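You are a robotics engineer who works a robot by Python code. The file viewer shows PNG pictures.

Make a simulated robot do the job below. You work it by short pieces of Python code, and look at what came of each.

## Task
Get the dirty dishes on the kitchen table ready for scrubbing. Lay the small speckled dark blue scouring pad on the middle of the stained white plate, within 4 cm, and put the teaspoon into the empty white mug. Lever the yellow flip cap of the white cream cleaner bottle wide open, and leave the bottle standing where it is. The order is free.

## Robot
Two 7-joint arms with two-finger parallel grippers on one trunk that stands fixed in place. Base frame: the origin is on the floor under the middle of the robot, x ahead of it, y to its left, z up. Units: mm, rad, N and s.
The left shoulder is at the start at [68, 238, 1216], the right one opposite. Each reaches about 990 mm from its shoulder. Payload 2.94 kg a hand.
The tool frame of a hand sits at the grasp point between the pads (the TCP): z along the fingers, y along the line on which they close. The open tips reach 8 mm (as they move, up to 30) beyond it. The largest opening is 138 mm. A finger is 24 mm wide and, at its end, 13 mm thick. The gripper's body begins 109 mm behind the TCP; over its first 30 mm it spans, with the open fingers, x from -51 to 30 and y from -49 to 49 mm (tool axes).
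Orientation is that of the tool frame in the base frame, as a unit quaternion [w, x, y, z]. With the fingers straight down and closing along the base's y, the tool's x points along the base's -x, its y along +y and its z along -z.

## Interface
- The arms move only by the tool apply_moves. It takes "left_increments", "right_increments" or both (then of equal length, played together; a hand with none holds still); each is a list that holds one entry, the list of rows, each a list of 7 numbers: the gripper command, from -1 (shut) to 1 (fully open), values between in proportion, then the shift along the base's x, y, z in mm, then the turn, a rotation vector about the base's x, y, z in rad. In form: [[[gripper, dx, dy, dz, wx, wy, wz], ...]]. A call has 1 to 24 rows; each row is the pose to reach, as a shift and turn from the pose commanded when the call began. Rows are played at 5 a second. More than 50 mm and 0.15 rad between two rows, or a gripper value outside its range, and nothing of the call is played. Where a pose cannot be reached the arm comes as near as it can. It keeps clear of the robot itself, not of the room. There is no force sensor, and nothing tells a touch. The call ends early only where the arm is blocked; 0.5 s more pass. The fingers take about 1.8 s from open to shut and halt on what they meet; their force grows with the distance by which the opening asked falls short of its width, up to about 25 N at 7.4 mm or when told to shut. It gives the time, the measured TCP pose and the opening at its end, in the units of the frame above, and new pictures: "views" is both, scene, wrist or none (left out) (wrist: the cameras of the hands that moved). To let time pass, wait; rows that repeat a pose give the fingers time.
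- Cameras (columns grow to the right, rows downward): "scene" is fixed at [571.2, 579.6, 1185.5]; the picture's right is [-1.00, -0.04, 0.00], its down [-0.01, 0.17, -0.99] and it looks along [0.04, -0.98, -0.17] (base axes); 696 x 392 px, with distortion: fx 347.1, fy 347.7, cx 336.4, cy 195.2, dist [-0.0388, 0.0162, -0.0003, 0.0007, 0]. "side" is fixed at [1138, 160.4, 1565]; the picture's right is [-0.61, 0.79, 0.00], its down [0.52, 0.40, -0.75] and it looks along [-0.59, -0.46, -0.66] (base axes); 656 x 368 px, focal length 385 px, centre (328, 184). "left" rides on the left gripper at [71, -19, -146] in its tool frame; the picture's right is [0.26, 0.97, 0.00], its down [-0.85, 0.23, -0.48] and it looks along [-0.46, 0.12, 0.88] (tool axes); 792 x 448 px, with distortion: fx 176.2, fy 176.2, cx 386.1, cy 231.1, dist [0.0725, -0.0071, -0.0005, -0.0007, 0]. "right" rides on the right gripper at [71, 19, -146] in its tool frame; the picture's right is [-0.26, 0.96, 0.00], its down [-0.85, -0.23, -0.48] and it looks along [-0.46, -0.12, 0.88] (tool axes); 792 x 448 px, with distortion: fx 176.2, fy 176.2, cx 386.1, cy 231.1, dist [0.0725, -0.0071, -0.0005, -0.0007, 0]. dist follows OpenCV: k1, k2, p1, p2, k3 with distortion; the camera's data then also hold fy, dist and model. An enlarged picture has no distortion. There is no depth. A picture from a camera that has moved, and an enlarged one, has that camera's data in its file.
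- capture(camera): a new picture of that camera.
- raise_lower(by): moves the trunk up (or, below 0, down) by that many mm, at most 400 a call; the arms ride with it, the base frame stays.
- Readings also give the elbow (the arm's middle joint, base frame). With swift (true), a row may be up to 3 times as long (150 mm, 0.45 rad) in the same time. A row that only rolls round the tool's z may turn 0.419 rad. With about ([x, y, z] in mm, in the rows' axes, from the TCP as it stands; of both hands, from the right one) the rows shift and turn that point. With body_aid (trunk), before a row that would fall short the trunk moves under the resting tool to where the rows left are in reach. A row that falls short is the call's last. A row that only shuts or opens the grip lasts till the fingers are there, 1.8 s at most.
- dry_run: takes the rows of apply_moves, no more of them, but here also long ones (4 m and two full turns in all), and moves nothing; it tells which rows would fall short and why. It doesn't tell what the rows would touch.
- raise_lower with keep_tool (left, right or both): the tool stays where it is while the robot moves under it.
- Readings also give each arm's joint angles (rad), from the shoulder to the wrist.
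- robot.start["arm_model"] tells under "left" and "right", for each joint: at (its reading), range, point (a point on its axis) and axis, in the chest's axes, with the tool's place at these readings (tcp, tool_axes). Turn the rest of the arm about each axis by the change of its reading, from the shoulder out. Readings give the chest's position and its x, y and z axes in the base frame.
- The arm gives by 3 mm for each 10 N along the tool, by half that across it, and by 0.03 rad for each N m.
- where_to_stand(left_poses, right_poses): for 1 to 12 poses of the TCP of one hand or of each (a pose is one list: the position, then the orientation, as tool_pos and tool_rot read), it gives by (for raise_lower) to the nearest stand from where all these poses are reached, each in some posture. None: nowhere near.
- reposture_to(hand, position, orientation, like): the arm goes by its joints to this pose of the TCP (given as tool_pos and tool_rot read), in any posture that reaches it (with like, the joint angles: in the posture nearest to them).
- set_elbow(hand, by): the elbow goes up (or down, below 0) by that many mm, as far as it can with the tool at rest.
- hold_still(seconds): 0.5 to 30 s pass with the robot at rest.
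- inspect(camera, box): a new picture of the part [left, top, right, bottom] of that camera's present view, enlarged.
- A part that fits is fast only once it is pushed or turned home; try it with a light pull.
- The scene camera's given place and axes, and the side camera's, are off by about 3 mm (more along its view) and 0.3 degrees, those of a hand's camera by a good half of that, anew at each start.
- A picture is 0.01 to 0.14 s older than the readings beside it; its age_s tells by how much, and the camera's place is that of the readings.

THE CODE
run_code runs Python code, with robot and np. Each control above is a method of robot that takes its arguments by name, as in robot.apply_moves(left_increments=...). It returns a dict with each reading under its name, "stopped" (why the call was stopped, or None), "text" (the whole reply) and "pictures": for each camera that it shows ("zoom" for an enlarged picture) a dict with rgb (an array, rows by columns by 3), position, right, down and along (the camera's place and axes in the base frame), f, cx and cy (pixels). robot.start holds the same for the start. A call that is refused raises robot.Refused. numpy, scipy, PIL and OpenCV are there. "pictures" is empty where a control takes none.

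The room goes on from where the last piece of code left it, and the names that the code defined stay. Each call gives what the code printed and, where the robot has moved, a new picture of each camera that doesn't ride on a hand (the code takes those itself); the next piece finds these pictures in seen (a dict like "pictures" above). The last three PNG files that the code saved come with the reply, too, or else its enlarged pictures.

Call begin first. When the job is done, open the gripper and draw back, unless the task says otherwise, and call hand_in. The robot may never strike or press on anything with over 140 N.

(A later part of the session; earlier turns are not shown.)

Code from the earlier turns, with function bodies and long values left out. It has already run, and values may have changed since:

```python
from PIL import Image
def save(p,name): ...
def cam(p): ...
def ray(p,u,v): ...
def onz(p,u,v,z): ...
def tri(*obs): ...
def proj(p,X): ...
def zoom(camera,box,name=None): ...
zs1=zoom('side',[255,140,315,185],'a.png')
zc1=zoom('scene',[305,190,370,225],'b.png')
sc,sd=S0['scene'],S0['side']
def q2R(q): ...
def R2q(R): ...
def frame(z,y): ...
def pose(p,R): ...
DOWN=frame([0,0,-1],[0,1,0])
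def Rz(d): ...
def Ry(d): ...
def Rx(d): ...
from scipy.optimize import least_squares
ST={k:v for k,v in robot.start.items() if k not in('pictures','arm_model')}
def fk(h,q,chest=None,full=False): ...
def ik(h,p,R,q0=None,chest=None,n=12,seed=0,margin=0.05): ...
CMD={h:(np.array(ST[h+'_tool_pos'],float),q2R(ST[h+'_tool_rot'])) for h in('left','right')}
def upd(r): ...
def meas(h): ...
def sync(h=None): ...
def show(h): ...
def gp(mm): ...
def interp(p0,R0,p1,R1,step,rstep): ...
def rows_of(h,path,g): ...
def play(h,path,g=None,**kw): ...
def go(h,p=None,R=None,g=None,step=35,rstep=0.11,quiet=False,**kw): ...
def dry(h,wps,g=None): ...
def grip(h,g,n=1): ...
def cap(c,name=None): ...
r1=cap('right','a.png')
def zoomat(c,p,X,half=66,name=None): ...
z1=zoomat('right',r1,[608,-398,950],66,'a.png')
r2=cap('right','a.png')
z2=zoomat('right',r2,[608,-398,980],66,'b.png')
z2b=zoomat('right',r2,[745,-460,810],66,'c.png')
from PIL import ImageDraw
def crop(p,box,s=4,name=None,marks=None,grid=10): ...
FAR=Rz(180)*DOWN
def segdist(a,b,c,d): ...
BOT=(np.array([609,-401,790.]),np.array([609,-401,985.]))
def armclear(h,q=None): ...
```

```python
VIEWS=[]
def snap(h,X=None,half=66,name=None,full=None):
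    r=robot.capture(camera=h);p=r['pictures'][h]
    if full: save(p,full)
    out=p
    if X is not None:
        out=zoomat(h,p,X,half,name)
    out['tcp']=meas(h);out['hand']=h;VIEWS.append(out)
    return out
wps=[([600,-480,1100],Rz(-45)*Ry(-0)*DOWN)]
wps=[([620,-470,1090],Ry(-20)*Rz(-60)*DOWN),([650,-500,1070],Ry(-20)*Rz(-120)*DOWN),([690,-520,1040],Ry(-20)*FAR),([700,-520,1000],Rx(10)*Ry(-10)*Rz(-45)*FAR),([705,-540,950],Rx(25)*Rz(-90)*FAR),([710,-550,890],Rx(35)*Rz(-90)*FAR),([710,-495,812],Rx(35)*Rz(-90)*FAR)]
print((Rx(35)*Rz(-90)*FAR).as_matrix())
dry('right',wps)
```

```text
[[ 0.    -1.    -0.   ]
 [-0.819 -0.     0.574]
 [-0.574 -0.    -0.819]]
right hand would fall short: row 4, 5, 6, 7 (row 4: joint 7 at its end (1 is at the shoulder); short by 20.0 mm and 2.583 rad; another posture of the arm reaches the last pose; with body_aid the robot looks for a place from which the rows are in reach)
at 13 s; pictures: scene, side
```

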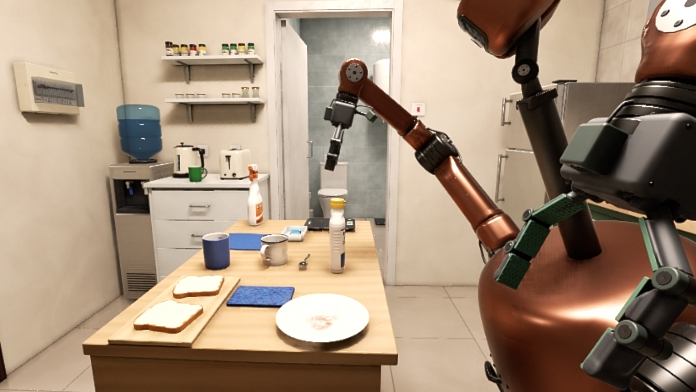

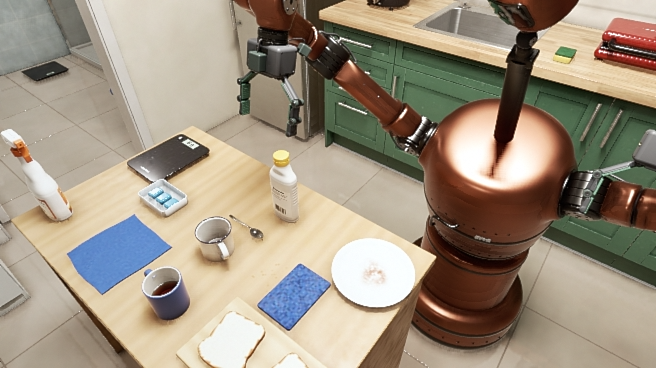

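```python
go('right',*wps[0]); v1=snap('right',[700,-450,800],name='a.png')
go('right',*wps[1]); v2=snap('right',[700,-450,800],name='b.png')
go('right',*wps[2]); v3=snap('right',[700,-450,800],name='c.png')
print(armclear('right'))
dry('right',wps[3:])
```

```text
right p [ 617.7 -467.  1093. ] err [-2.3  3.   3. ] rot err [0.006 0.002 0.002] z [ 0.34   0.006 -0.94 ] y [0.813 0.5   0.298] gap 138.1 q [-0.051, 2.236, 1.105, 1.035, -1.244, 1.937, -2.021] elbow [282.0, -526.2, 1100.6]
right p [ 649.2 -496.8 1070.2] err [-0.8  3.2  0.2] rot err [ 0.003 -0.004  0.007] z [ 0.346  0.005 -0.938] y [ 0.816 -0.495  0.298] gap 138.1 q [-0.079, 2.246, 1.011, 0.956, -1.215, 1.857, -1.079] elbow [285.5, -527.4, 1097.5]
right p [ 687.5 -518.6 1041.3] err [-2.5  1.4  1.3] rot err [-0.002 -0.005  0.002] z [ 0.347 -0.002 -0.938] y [ 0.002 -1.     0.002] gap 138.1 q [-0.182, 2.281, 0.956, 0.874, -1.157, 1.747, -0.108] elbow [306.0, -516.0, 1094.3]
[340, 279, 193]
right hand would fall short: row 2, 3 (row 2: joint 2, 6 at its end (1 is at the shoulder); short by 21.0 mm and 0.349 rad; another posture of the arm reaches the last pose; with body_aid the robot looks for a place from which the rows are in reach)
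at 21 s; pictures: scene, side, a.png, b.png, c.png
```

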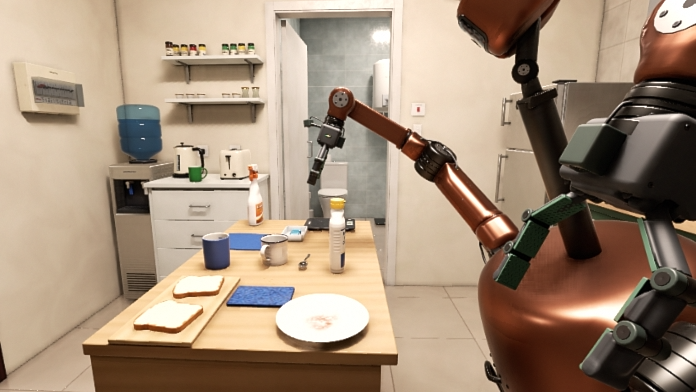

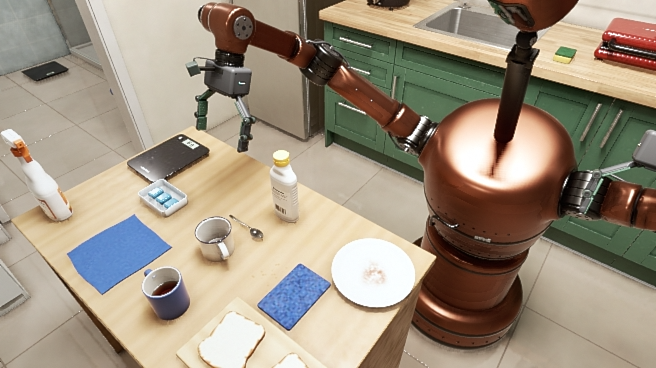

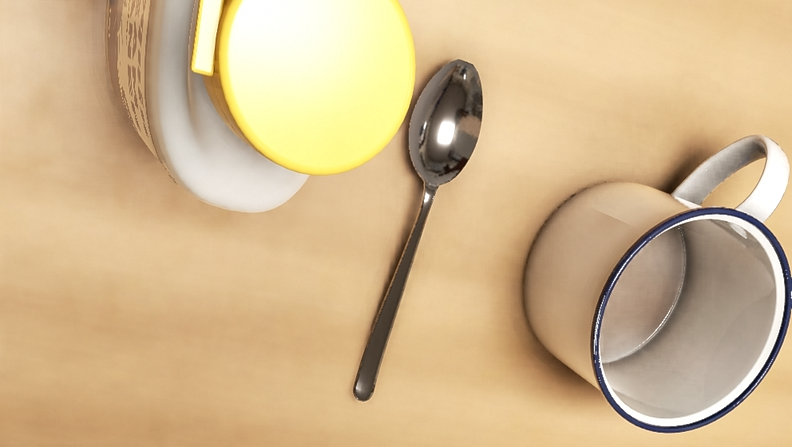

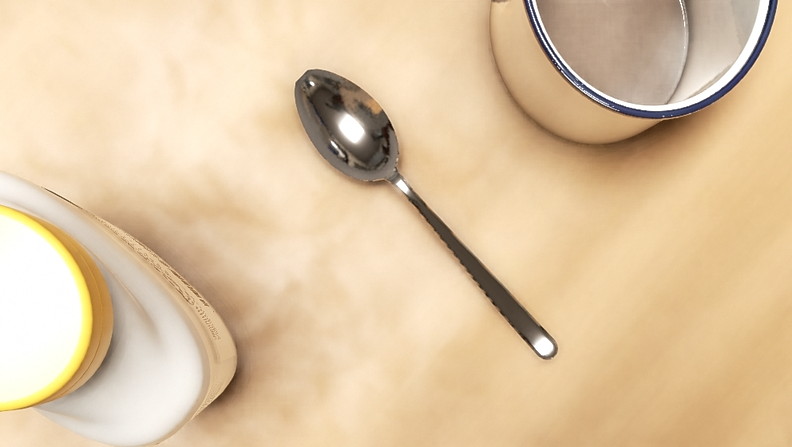

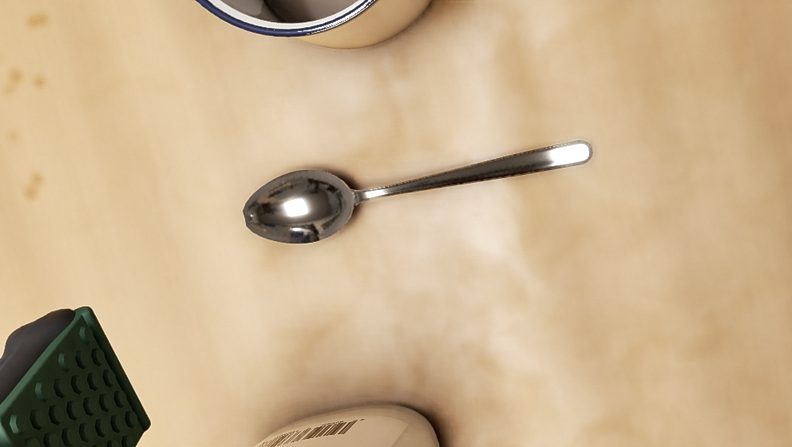

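```python
print('end',tri((v1,362,401),(v2,553,358),(v3,593,149)),tri((v1,362,401),(v2,553,358),(v3,593,149),(z1,122,141),(z2,127,379)))
print('neck',tri((v1,431,187),(v2,393,177),(v3,357,196)))
print('tip',tri((v1,461,60),(v2,304,72),(v3,244,216)))
print('mid',tri((v1,399,285),(v2,468,261),(v3,470,173)))
RS=Rx(35)*Rz(-90)*FAR
for t in(25,30,35):
    RS=Rx(t)*Rz(-90)*FAR
    dry('right',[([700,-540,960],Rx(5)*Ry(-10)*Rz(-45)*FAR),([705,-540,900],Rx(15)*Ry(-3)*Rz(-90)*FAR),([710,-520,860],RS),([710,-495,812],RS)])
```

```text
end (array([ 708.513, -528.899,  783.872]), [1.1, 1.8, 0.8]) (array([ 709.18 , -529.361,  778.668]), [1.6, 2.1, 0.9, 0.9, 0.5])
neck (array([ 713.639, -437.178,  791.471]), [1.0, 1.4, 0.4])
tip (array([ 717.297, -390.638,  785.714]), [1.1, 1.3, 1.1])
mid (array([ 712.599, -478.965,  781.239]), [2.4, 1.2, 1.3])
every row is in reach
every row is in reach
every row is in reach
at 21 s; pictures: scene, side
```

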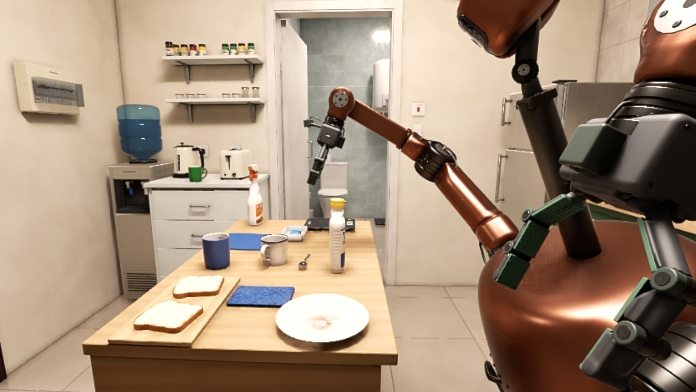

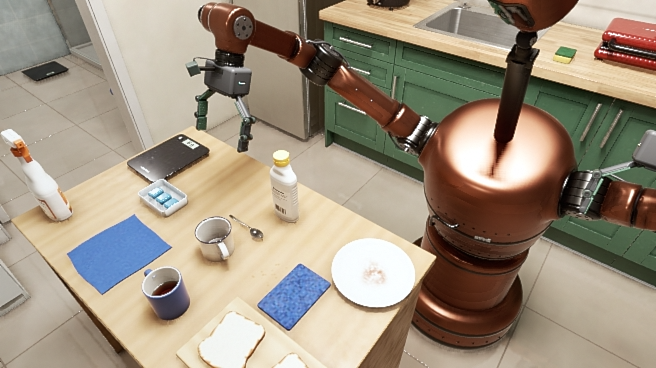

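```python
RS=Rz(-3.6)*Rx(32)*Rz(-90)*FAR
grip('right',gp(30))
go('right',[700,-540,960],Rx(5)*Ry(-10)*Rz(-45)*FAR)
go('right',[705,-540,900],Rx(15)*Ry(-3)*Rz(-90)*FAR)
go('right',[709,-525,865],RS)
print(armclear('right'))
v4=snap('right',[711,-490,800],name='a.png',full='b.png')
zc=zoom('scene',[265,205,345,285],'c.png')
```

```text
right gap 30.2
right p [ 699.8 -537.2  961. ] err [-0.2  2.8  1. ] rot err [-0.005 -0.003  0.003] z [ 0.176  0.082 -0.981] y [-0.694 -0.696 -0.183] gap 29.9 q [-0.415, 2.316, 0.916, 0.754, -0.998, 1.759, 0.571] elbow [334.6, -509.5, 1076.7]
right p [ 704.8 -537.2  901.4] err [-0.2  2.8  1.4] rot err [-0.005 -0.001  0.001] z [ 0.053  0.254 -0.966] y [-0.999  0.012 -0.051] gap 29.9 q [-0.639, 2.381, 0.831, 0.583, -0.702, 1.808, 1.225] elbow [374.3, -505.6, 1052.2]
right p [ 708.6 -521.5  865.1] err [-0.4  3.5  0.1] rot err [-0.003 -0.004  0.006] z [ 0.034  0.527 -0.849] y [-0.998  0.057 -0.004] gap 29.9 q [-0.908, 2.393, 0.89, 0.461, -0.36, 1.874, 1.192] elbow [386.8, -511.5, 1003.1]
[246, 200, 197]
at 28 s; pictures: scene, side, b.png, a.png, c.png
```

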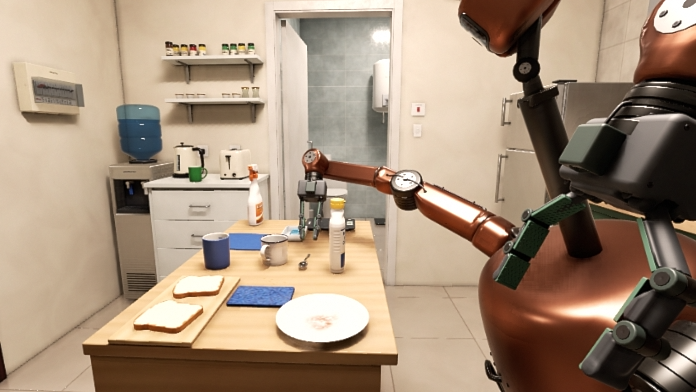

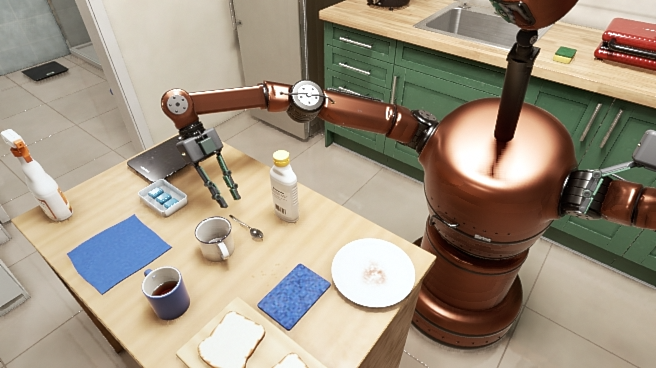

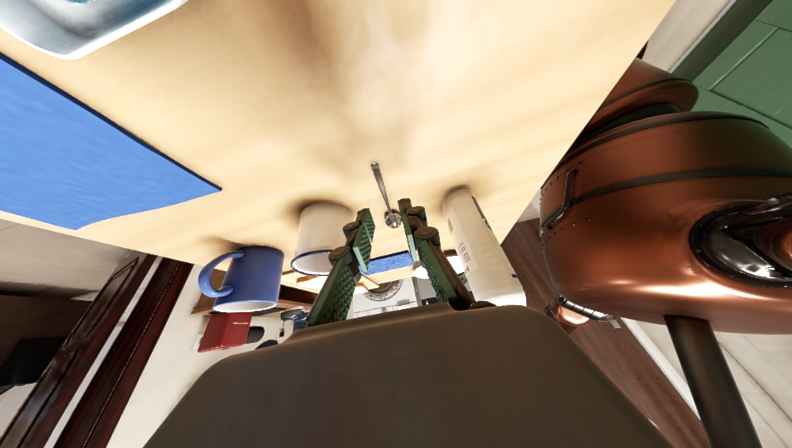

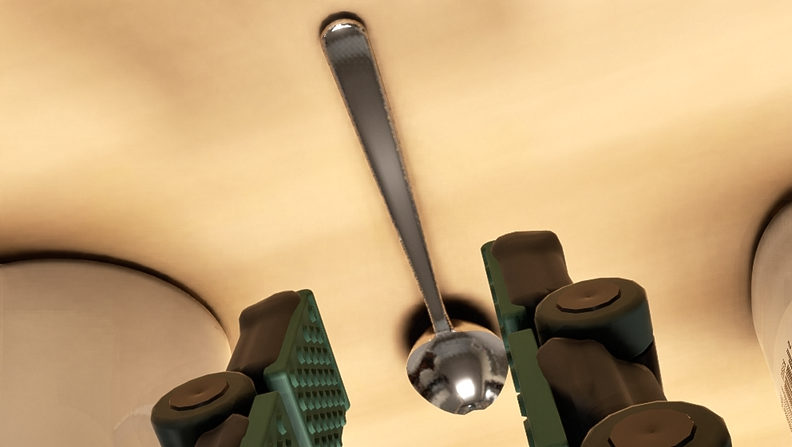

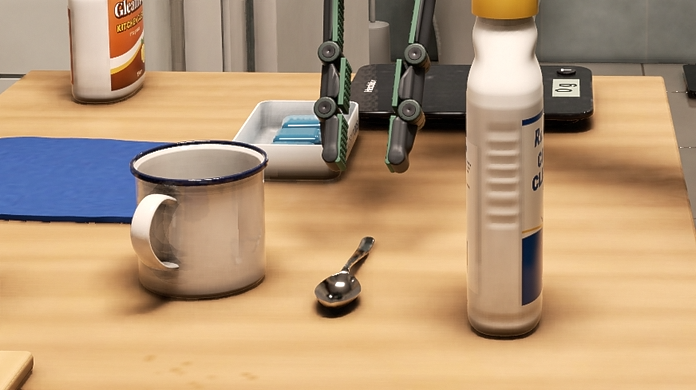

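```python
def toolray(p,u,v):
    o,d=ray(p,u,v);P,R=p['tcp'];return R.inv().apply(o-P),R.inv().apply(d)
def toolplane(p,u,v,ax,val):
    o,d=toolray(p,u,v);return o+d*(val-o[ax])/d[ax]
print(toolray(v4,310,290))
for u,v in[(310,290),(483,246),(349,405)]:
    print('x=12',toolplane(v4,u,v,0,12),'x=-12',toolplane(v4,u,v,0,-12),'y=-15',toolplane(v4,u,v,1,-15))
print('end',tri((v1,362,401),(v2,553,358),(v3,593,149),(v4,340,19)))
print('neck',tri((v1,431,187),(v2,393,177),(v3,357,196),(v4,445,333)))
print('tip',tri((v1,461,60),(v2,304,72),(v3,244,216),(v4,467,413)))
crop(v4,(220,200,580,447),3,'a.png')
zs=zoom('side',[195,180,275,245],'b.png')
```

```text
(array([  72.761,   20.797, -144.442]), array([-0.318, -0.187,  0.929]))
x=12 [ 12.    -14.818  33.024] x=-12 [-12.    -28.885 103.121] y=-15 [ 11.689 -15.     33.933]
x=12 [12.    16.661 32.645] x=-12 [-12.     15.028 102.592] y=-15 [-453.228  -15.    1388.543]
x=12 [ 12.     -4.79  -16.813] x=-12 [-12.    -14.896  33.598] y=-15 [-12.248 -15.     34.118]
end (array([ 708.573, -529.132,  782.555]), [1.2, 1.7, 0.9, 0.5])
neck (array([ 713.527, -437.199,  792.146]), [1.1, 1.4, 0.5, 0.1])
tip (array([ 717.217, -391.049,  788.663]), [2.1, 1.1, 0.6, 1.4])
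at 28 s; pictures: a.png, b.png
```

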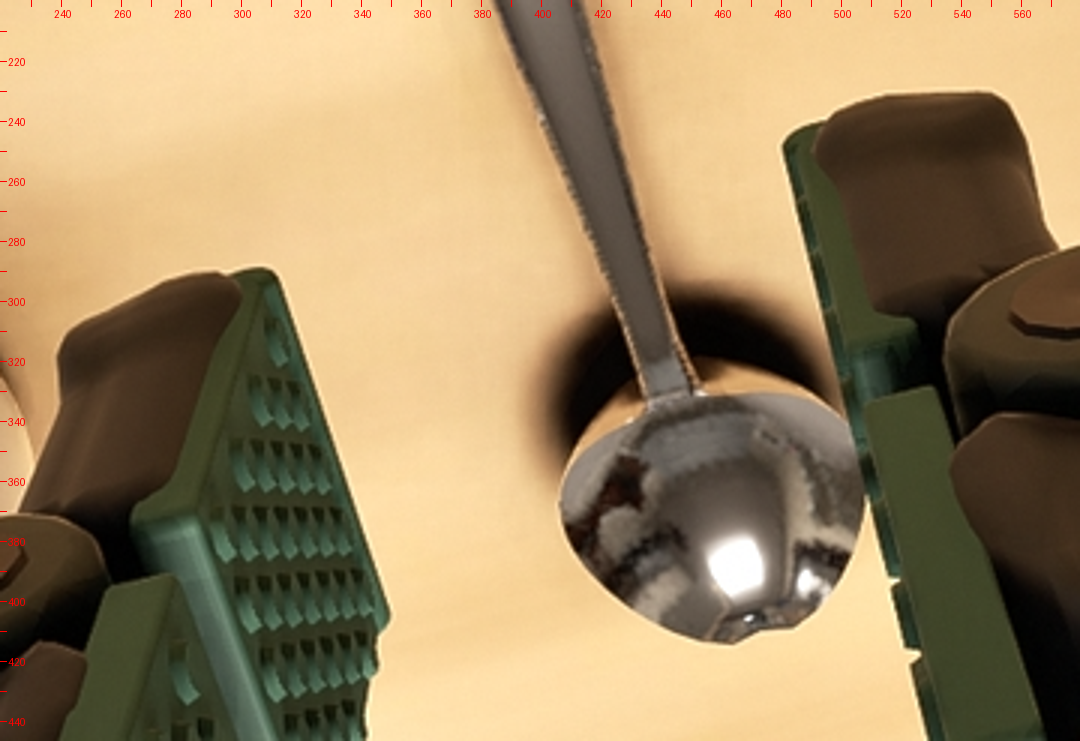

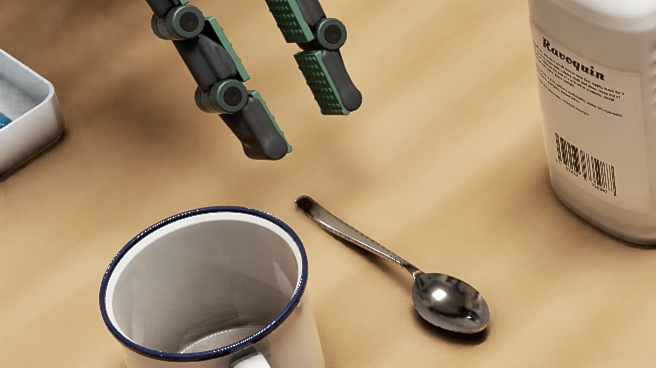

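```python
go('right',[711,-503,835],RS,step=15)
go('right',[711,-498,822],RS,step=5)
v5=snap('right',[711,-490,790],name='a.png')
zs=zoom('side',[205,195,275,245],'b.png')
zc=zoom('scene',[280,235,340,275],'c.png')
print('end',tri((v1,362,401),(v2,553,358),(v3,593,149),(v4,340,19)))
```

```text
right p [ 709.3 -500.   834.6] err [-1.7  3.  -0.4] rot err [-0.007 -0.003  0.006] z [ 0.032  0.523 -0.852] y [-0.998  0.057 -0.003] gap 30.3 q [-0.869, 2.328, 0.901, 0.682, -0.4, 1.726, 1.255] elbow [369.2, -527.5, 1011.5]
right p [ 709.6 -495.4  822.1] err [-1.4  2.6  0.1] rot err [-0.007 -0.003  0.006] z [ 0.032  0.523 -0.852] y [-0.998  0.057 -0.003] gap 30.3 q [-0.876, 2.318, 0.899, 0.724, -0.398, 1.689, 1.258] elbow [367.0, -526.7, 1010.3]
end (array([ 708.573, -529.132,  782.555]), [1.2, 1.7, 0.9, 0.5])
at 31 s; pictures: scene, side, a.png, b.png, c.png
```

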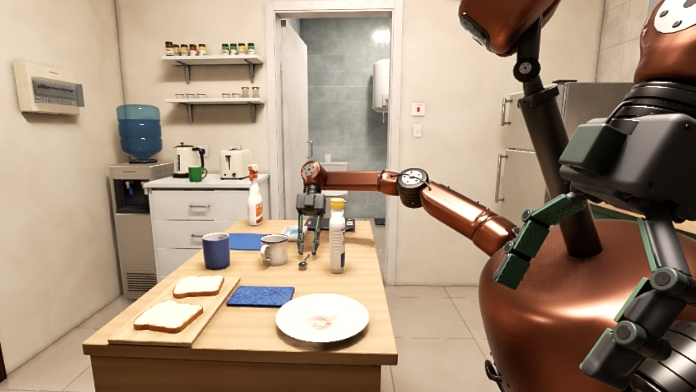

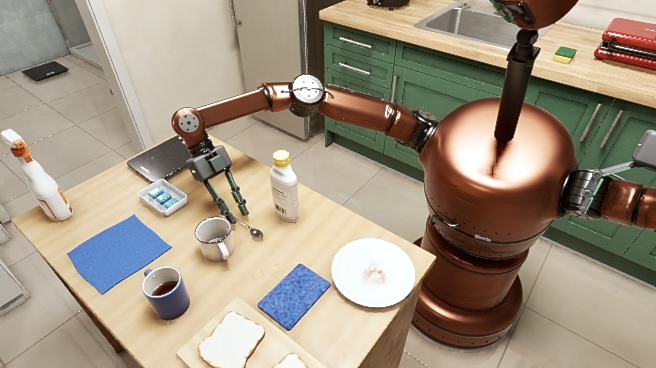

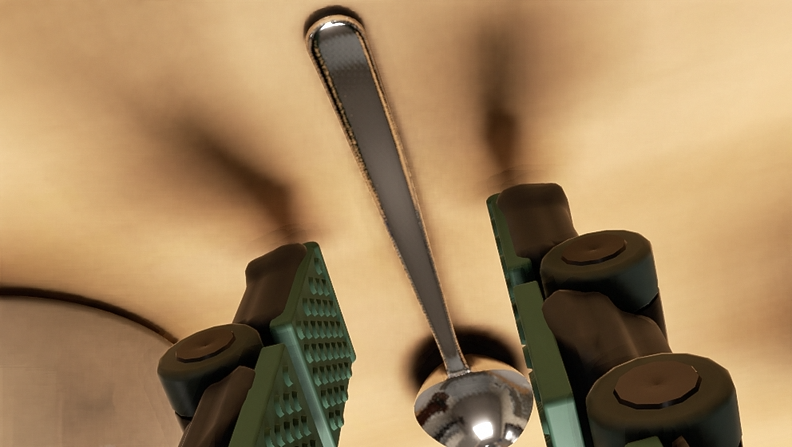

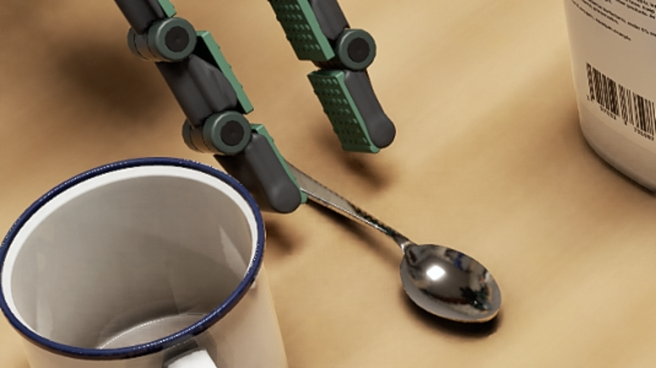

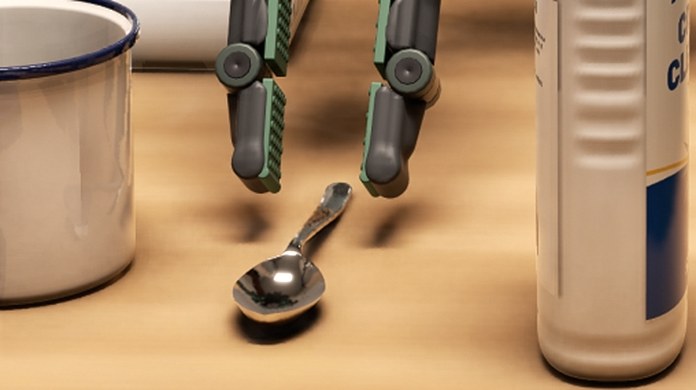

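```python
for z in[818,815,813,811.5,810,808.5]:
    go('right',[711.5,-498,z],RS,quiet=True)
    p,R=meas('right');print(z,p,round(p[2]-z,1),(R*RS.inv()).as_rotvec(),ST['right_finger_gap'])
    if p[2]-z>1.1:break
v6=snap('right',[711,-490,790],name='a.png')
zs=zoom('side',[205,195,275,245],'b.png')
zc=zoom('scene',[280,235,340,275],'c.png')
```

```text
818 [ 710.  -495.   818.4] 0.4 [-0.007 -0.003  0.006] 29.9
815 [ 710.4 -496.2  815.3] 0.3 [-0.007 -0.003  0.006] 29.9
813 [ 710.2 -497.4  815.4] 2.4 [-0.007 -0.003  0.006] 29.9
at 32 s; pictures: scene, side, a.png, b.png, c.png
```

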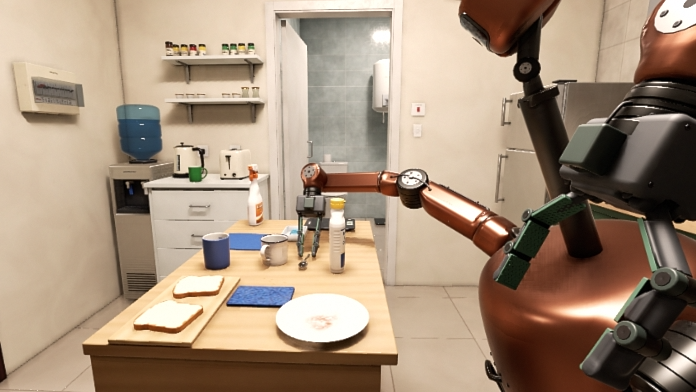

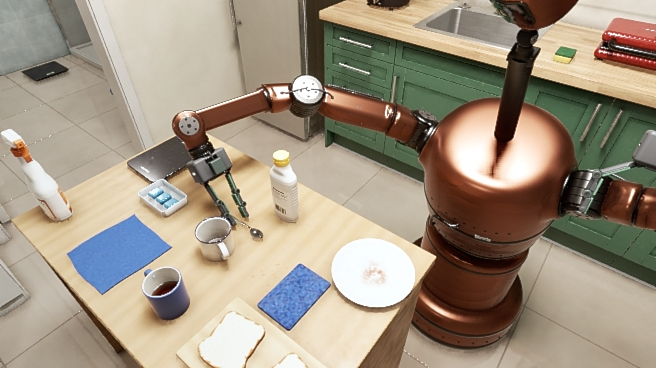

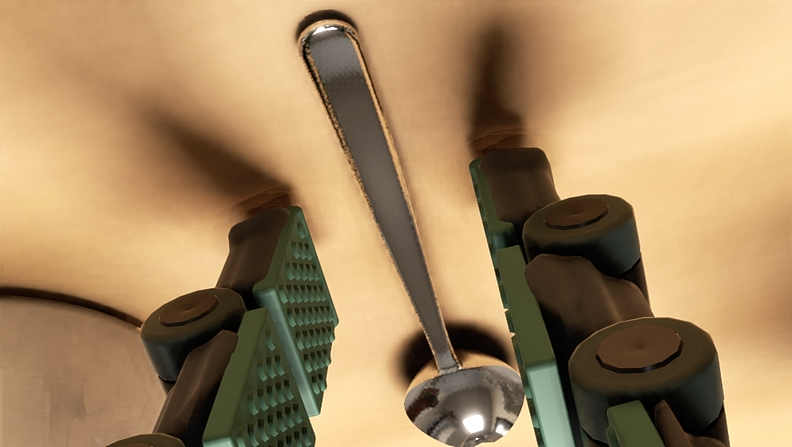

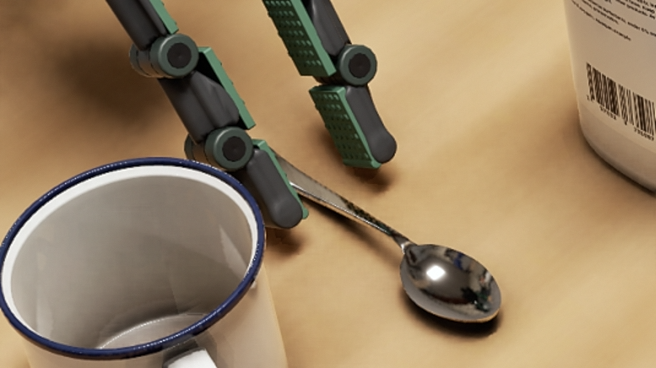

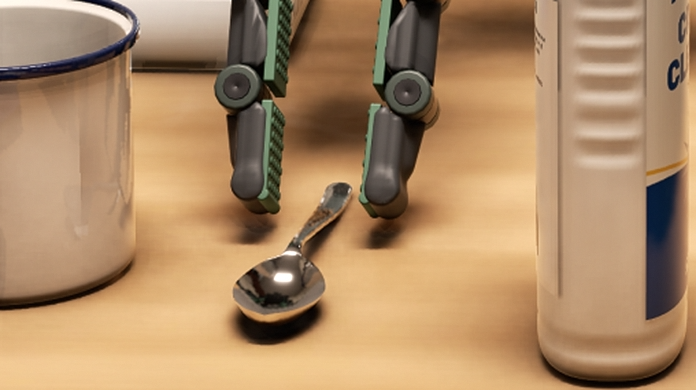

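```python
for z in[811.5,810]:
    go('right',[711.5,-498,z],RS,quiet=True)
    p,R=meas('right');print(z,p,round(p[2]-z,1),(R*RS.inv()).as_rotvec(),ST['right_finger_gap'],ST['right_joint angles'])
r=robot.hold_still(seconds=0.5);upd(r);print(meas('right')[0])
v6=snap('right',[711,-490,790],name='a.png')
zs=zoom('side',[205,195,275,245],'b.png')
zc=zoom('scene',[280,235,340,275],'c.png')
```

```text
811.5 [ 709.2 -494.7  812.9] 1.4 [-0.007 -0.003  0.006] 29.9 [-0.887, 2.313, 0.895, 0.745, -0.394, 1.665, 1.253]
810 [ 710.4 -494.   811.3] 1.3 [-0.007 -0.003  0.006] 29.9 [-0.888, 2.311, 0.894, 0.75, -0.394, 1.66, 1.253]
[ 710.2 -494.   811.3]
at 34 s; pictures: scene, side, a.png, b.png, c.png
```

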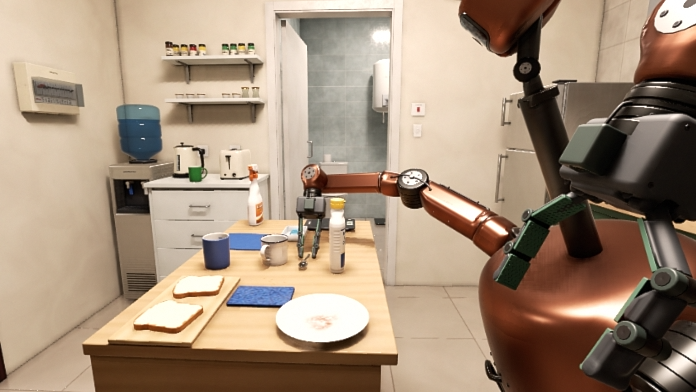

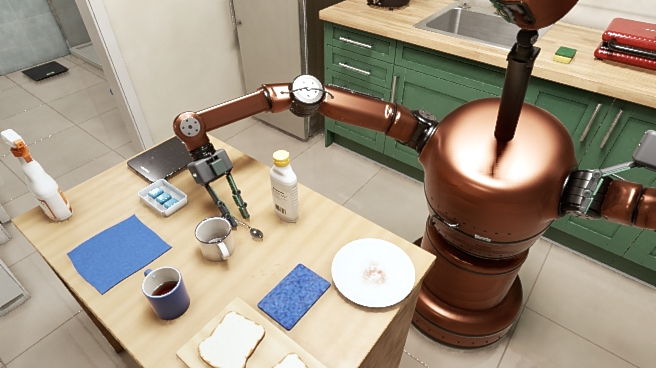

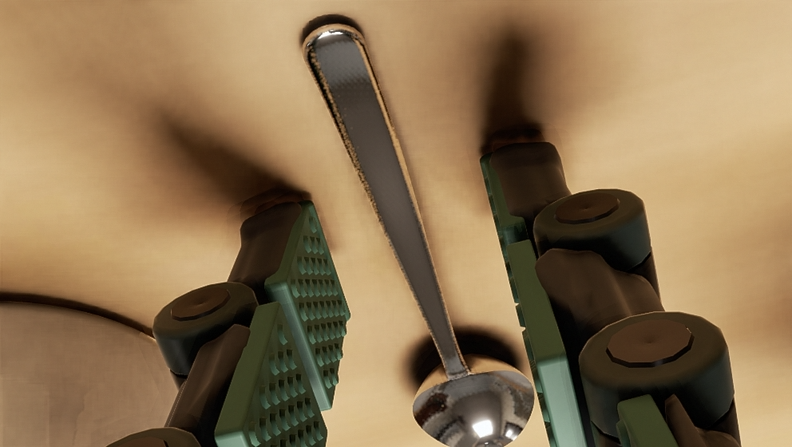

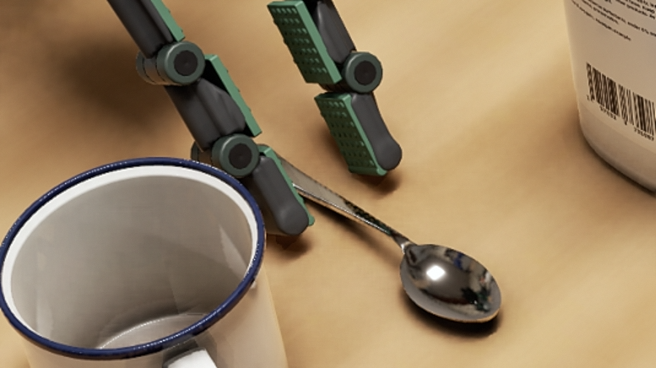

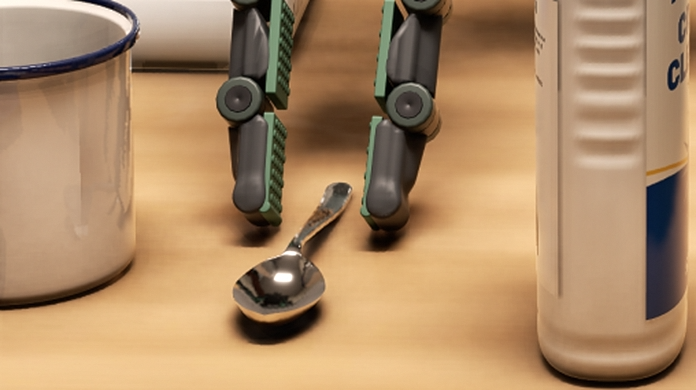

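```python
play('right',[CMD['right']]*5,[gp(24),gp(18),gp(13),gp(9),gp(5)])
grip('right',-1,2);show('right')
v7=snap('right',[711,-490,790],name='a.png')
p,R=CMD['right']
go('right',p+[0,0,25],step=6)
v8=snap('right',[711,-490,815],name='b.png')
zs=zoom('side',[200,180,280,245],'c.png')
```

```text
right gap 8.0
right p [ 709.6 -496.7  810.3] err [-1.9  1.3  0.3] rot err [-0.003 -0.001  0.007] z [ 0.031  0.527 -0.849] y [-0.998  0.056 -0.002] gap 8.0 q [-0.89, 2.314, 0.892, 0.745, -0.391, 1.667, 1.251] elbow [365.3, -527.0, 1007.7]
right p [ 710.7 -495.7  836. ] err [-0.8  2.3  1. ] rot err [-0.007  0.001  0.004] z [ 0.03   0.523 -0.852] y [-0.998  0.059  0.   ] gap 8.0 q [-0.843, 2.327, 0.888, 0.696, -0.4, 1.726, 1.269] elbow [368.9, -524.4, 1013.9]
at 39 s; pictures: scene, side, a.png, b.png, c.png
```

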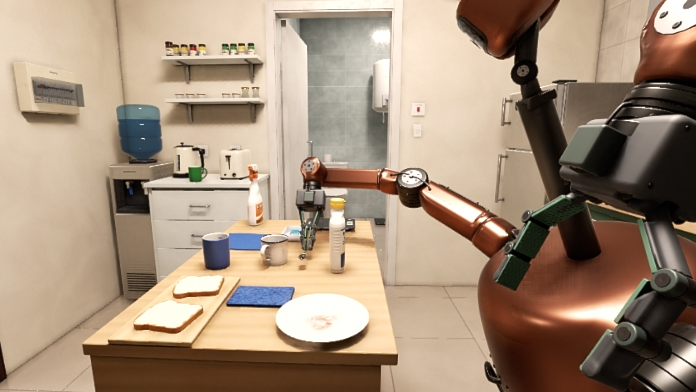

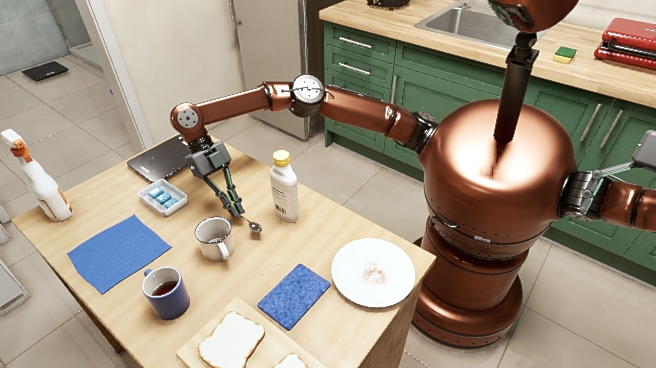

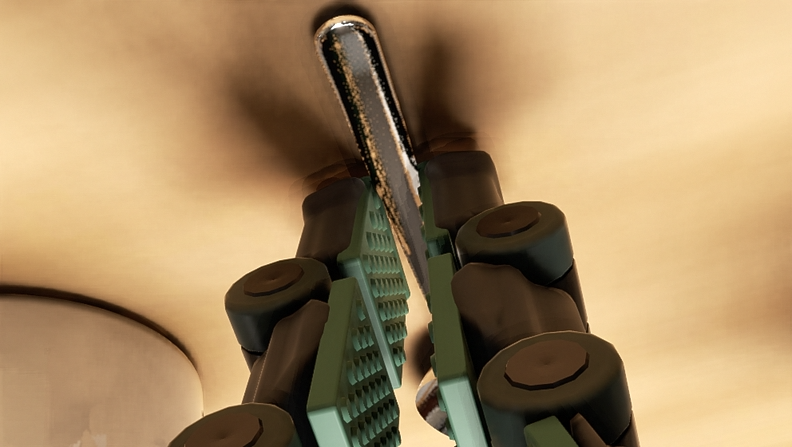

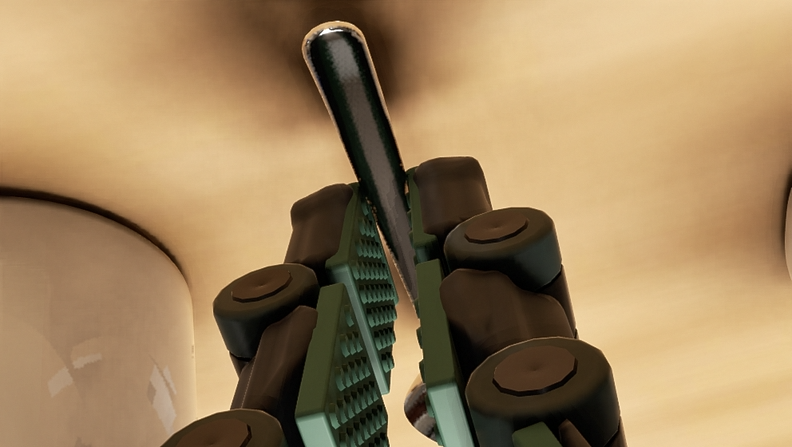

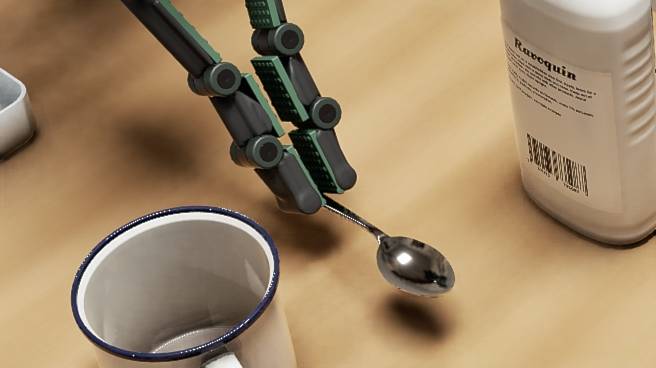

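```python
obs=[(v1,[(594,340),(610,278),(660,228),(715,212),(765,235),(789,290),(770,360),(720,413),(660,429),(612,402)]),
(z2b,[(455,319),(400,335),(359,395),(510,333),(553,395)]),
(v2,[(528,0),(560,65),(620,107),(670,113),(730,88),(773,10)])]
def fitcircle(obs,x0):
    def f(x): return [np.linalg.norm(onz(p,u,v,x[2])[:2]-x[:2])-x[3] for p,pts in obs for u,v in pts]
    r=least_squares(f,x0);return r.x,np.std(r.fun)
MUG,e=fitcircle(obs,[800,-455,865,42]);print(MUG,e)
Pg=np.array([710,-495,811.]);Rg=meas('right')[1]
TIP=Rg.inv().apply(np.array([717.2,-391,788.5])-Pg);END=Rg.inv().apply(np.array([708.6,-529,782.5])-Pg);print(TIP,END)
def spoonpose(tip,R): return np.array(tip)-R.apply(TIP),R
for yaw in(10,25):
  for t in(30,40):
    R=Rz(yaw)*Ry(-t)*FAR
    p,_=spoonpose([795,-455,795],R);print(yaw,t,p,'end',p+R.apply(END),'dir',R.apply(TIP-END)/np.linalg.norm(TIP-END))
    e,q=ik('right',p,R,q0=np.array([-0.37,2.37,.68,.98,-.69,1.2,-.47]),n=1)[0];print(e,q,armclear('right',q))
```

```text
[ 810.259 -456.798  854.965   42.944] 0.7863620873125323
[-76.982  -1.098  73.801] [43.914 -0.609  6.437]
10 30 [ 824.507 -450.912  897.405] end [ 865.023 -443.15   913.787] dir [-0.506 -0.086 -0.858]
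0.0017238117445310288 [-0.484  2.349  0.845  1.039 -0.887  1.139 -0.208] [287, 146, 158]
10 40 [ 806.549 -454.079  901.018] end [ 843.647 -446.919  924.314] dir [-0.351 -0.058 -0.934]
0.000790541247903597 [-0.287  2.186  0.714  1.295 -0.981  0.933 -0.127] [344, 140, 123]
25 30 [ 822.443 -443.415  897.405] end [ 859.57  -425.43   913.787] dir [-0.467 -0.214 -0.858]
0.002009503879722202 [-0.514  2.364  0.8    0.971 -0.684  1.179 -0.572] [280, 154, 168]
25 40 [ 805.917 -451.121  901.018] end [ 839.898 -434.604  924.314] dir [-0.324 -0.147 -0.934]
0.00093196696514589 [-0.33   2.201  0.655  1.206 -0.67   0.969 -0.582] [338, 163, 145]
at 39 s; pictures: none, as the robot has not moved
```

```python
RM=Rz(25)*Ry(-31)*FAR
wps=[([711,-505,880],Rz(-3.6)*Rx(25)*Rz(-90)*FAR),([715,-520,930],Rx(12)*Ry(-6)*Rz(-80)*FAR),([740,-520,975],Rx(8)*Ry(-18)*Rz(-40)*FAR),([780,-490,990],Rz(10)*Ry(-30)*FAR),spoonpose([803,-459,885],RM)]
for p,R in wps: print(np.array(p),np.array(p)+R.apply(TIP))
r=dry('right',wps+[spoonpose([792,-463,790],RM)])
if 'every row' in r['text']:
    for w in wps:
        go('right',*w,step=20,rstep=0.08);print(armclear('right'))
    v9=snap('right',[810,-457,860],name='a.png',half=80)
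    zs=zoom('side',[160,160,280,270],'b.png')
    zc=zoom('scene',[235,195,325,275],'c.png')
```

```text
[ 711 -505  880] [ 718.435 -404.309  845.648]
[ 715 -520  930] [ 710.495 -430.13   872.753]
[ 740 -520  975] [ 707.391 -457.891  894.668]
[ 780 -490  990] [ 750.493 -494.088  887.595]
[ 828.819 -448.172  987.909] [ 803. -459.  885.]
every row is in reach
right p [ 710.3 -500.6  880.2] err [-0.7  4.4  0.2] rot err [-0.003 -0.006  0.001] z [ 0.032  0.419 -0.907] y [-0.998  0.062 -0.007] gap 8.0 q [-0.719, 2.372, 0.838, 0.627, -0.508, 1.796, 1.304] elbow [374.4, -508.9, 1034.7]
[263, 194, 170]
right p [ 712.9 -517.5  932.2] err [-2.1  2.5  2.2] rot err [-0.003 -0.003 -0.001] z [ 0.107  0.203 -0.973] y [-0.979 -0.147 -0.139] gap 8.0 q [-0.545, 2.381, 0.873, 0.649, -0.796, 1.782, 1.138] elbow [365.2, -502.5, 1065.2]
[277, 210, 170]
right p [ 738.1 -516.7  976.7] err [-1.9  3.3  1.7] rot err [-0.002 -0.005 -0.   ] z [ 0.314  0.13  -0.94 ] y [-0.61  -0.731 -0.305] gap 8.0 q [-0.417, 2.335, 0.909, 0.749, -0.906, 1.623, 0.517] elbow [342.0, -509.3, 1079.6]
[304, 234, 183]
right p [ 777.7 -488.2  991.4] err [-2.3  1.8  1.4] rot err [ 0.004 -0.006  0.005] z [ 0.498  0.093 -0.862] y [ 0.178 -0.984 -0.003] gap 8.0 q [-0.386, 2.295, 0.99, 0.906, -0.997, 1.407, -0.264] elbow [328.9, -515.7, 1076.5]
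[315, 224, 179]
right p [ 826.5 -445.5  988.9] err [-2.319  2.672  0.991] rot err [ 0.001 -0.007  0.005] z [ 0.472  0.22  -0.854] y [ 0.427 -0.904  0.002] gap 8.0 q [-0.572, 2.468, 1.033, 0.646, -0.759, 1.431, -0.609] elbow [386.7, -475.0, 1070.5]
[249, 189, 204]
at 49 s; pictures: scene, side, a.png, b.png, c.png
```

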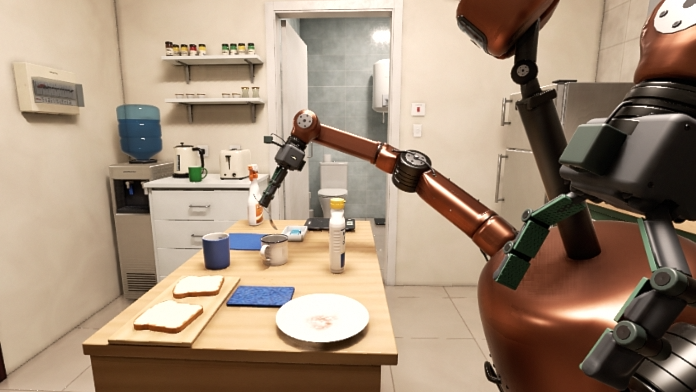

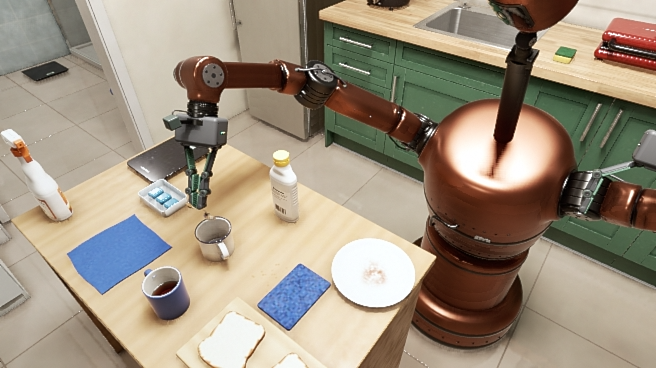

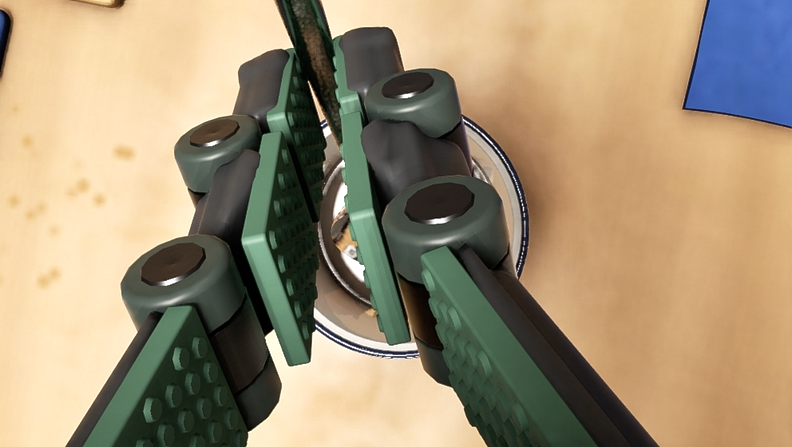

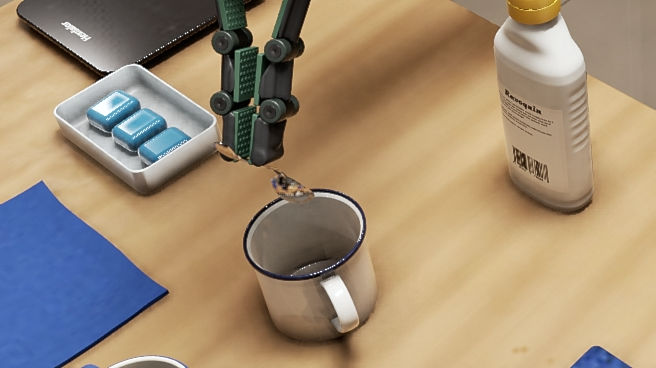

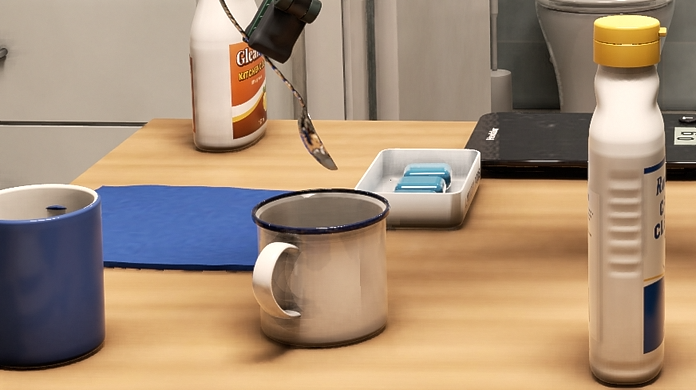

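```python
go('right',*spoonpose([800,-462,840],RM),step=15)
go('right',*spoonpose([792,-466,796],RM),step=10);print(armclear('right'))
v10=snap('right',[810,-457,840],name='a.png',half=90)
zs=zoom('side',[170,190,260,270],'b.png')
zc=zoom('scene',[235,205,315,275],'c.png')
```

```text
right p [ 822.6 -447.9  942. ] err [-3.219  3.272 -0.909] rot err [ 0.003 -0.006  0.003] z [ 0.471  0.222 -0.854] y [ 0.426 -0.905 -0.   ] gap 8.0 q [-0.614, 2.377, 1.07, 0.826, -0.813, 1.318, -0.56] elbow [370.8, -498.9, 1057.4]
right p [ 815.3 -453.   899.2] err [-2.519  2.172  0.291] rot err [ 0.001 -0.004  0.003] z [ 0.47   0.219 -0.855] y [ 0.425 -0.905  0.001] gap 8.0 q [-0.637, 2.304, 1.045, 0.97, -0.827, 1.216, -0.539] elbow [353.4, -521.8, 1044.7]
[288, 158, 164]
at 52 s; pictures: scene, side, a.png, b.png, c.png
```

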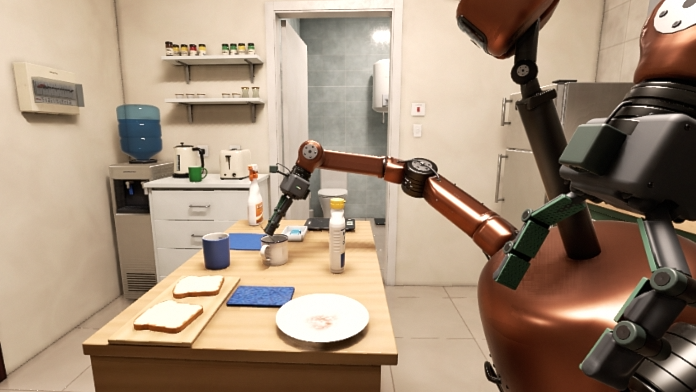

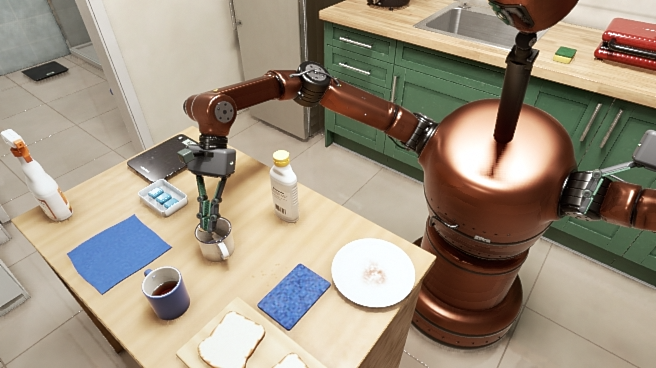

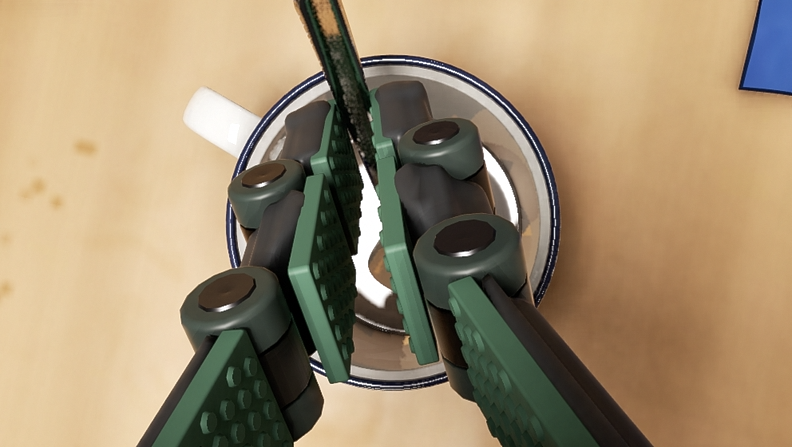

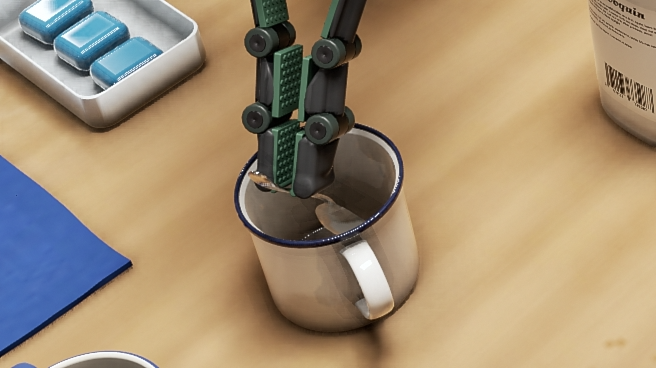

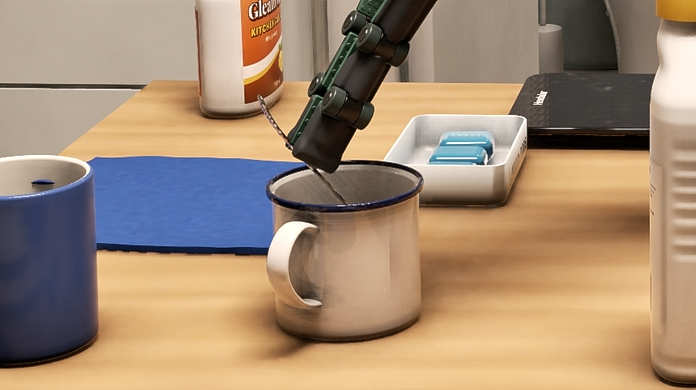

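```python
go('right',*spoonpose([791,-466,789],RM),step=4)
play('right',[CMD['right']]*6,[gp(4),gp(9),gp(14),gp(19),gp(24),gp(24)]);show('right')
zc=zoom('scene',[235,205,315,275],'c.png')
p,R=CMD['right']
go('right',p+[-10,-5,45],step=12)
go('right',p+[-30,-25,100],step=20)
v11=snap('right',[810,-457,840],name='a.png',half=80)
zs=zoom('side',[170,190,260,270],'b.png')
```

```text
right p [ 815.3 -451.6  892.1] err [-1.519  3.572  0.191] rot err [ 0.001 -0.004  0.003] z [ 0.47   0.219 -0.855] y [ 0.425 -0.905  0.001] gap 8.0 q [-0.641, 2.295, 1.042, 0.99, -0.829, 1.201, -0.536] elbow [348.9, -520.5, 1041.8]
right p [ 815.5 -453.6  892.1] err [-1.319  1.572  0.191] rot err [ 0.    -0.003  0.003] z [ 0.468  0.219 -0.856] y [ 0.425 -0.905  0.001] gap 24.0 q [-0.642, 2.299, 1.04, 0.983, -0.826, 1.204, -0.539] elbow [354.1, -522.5, 1042.6]
right p [ 805.  -458.1  938.1] err [-1.819  2.072  1.191] rot err [ 0.002 -0.004  0.003] z [ 0.469  0.221 -0.855] y [ 0.426 -0.905 -0.   ] gap 24.0 q [-0.562, 2.314, 1.031, 0.915, -0.831, 1.307, -0.545] elbow [351.3, -517.8, 1056.1]
right p [ 785.2 -475.8  990.9] err [-1.619  4.372 -1.009] rot err [ 0.002 -0.004  0.003] z [ 0.469  0.221 -0.855] y [ 0.426 -0.905 -0.   ] gap 24.0 q [-0.49, 2.321, 1.059, 0.799, -0.862, 1.456, -0.578] elbow [345.8, -510.0, 1068.5]
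at 58 s; pictures: scene, side, c.png, a.png, b.png
```

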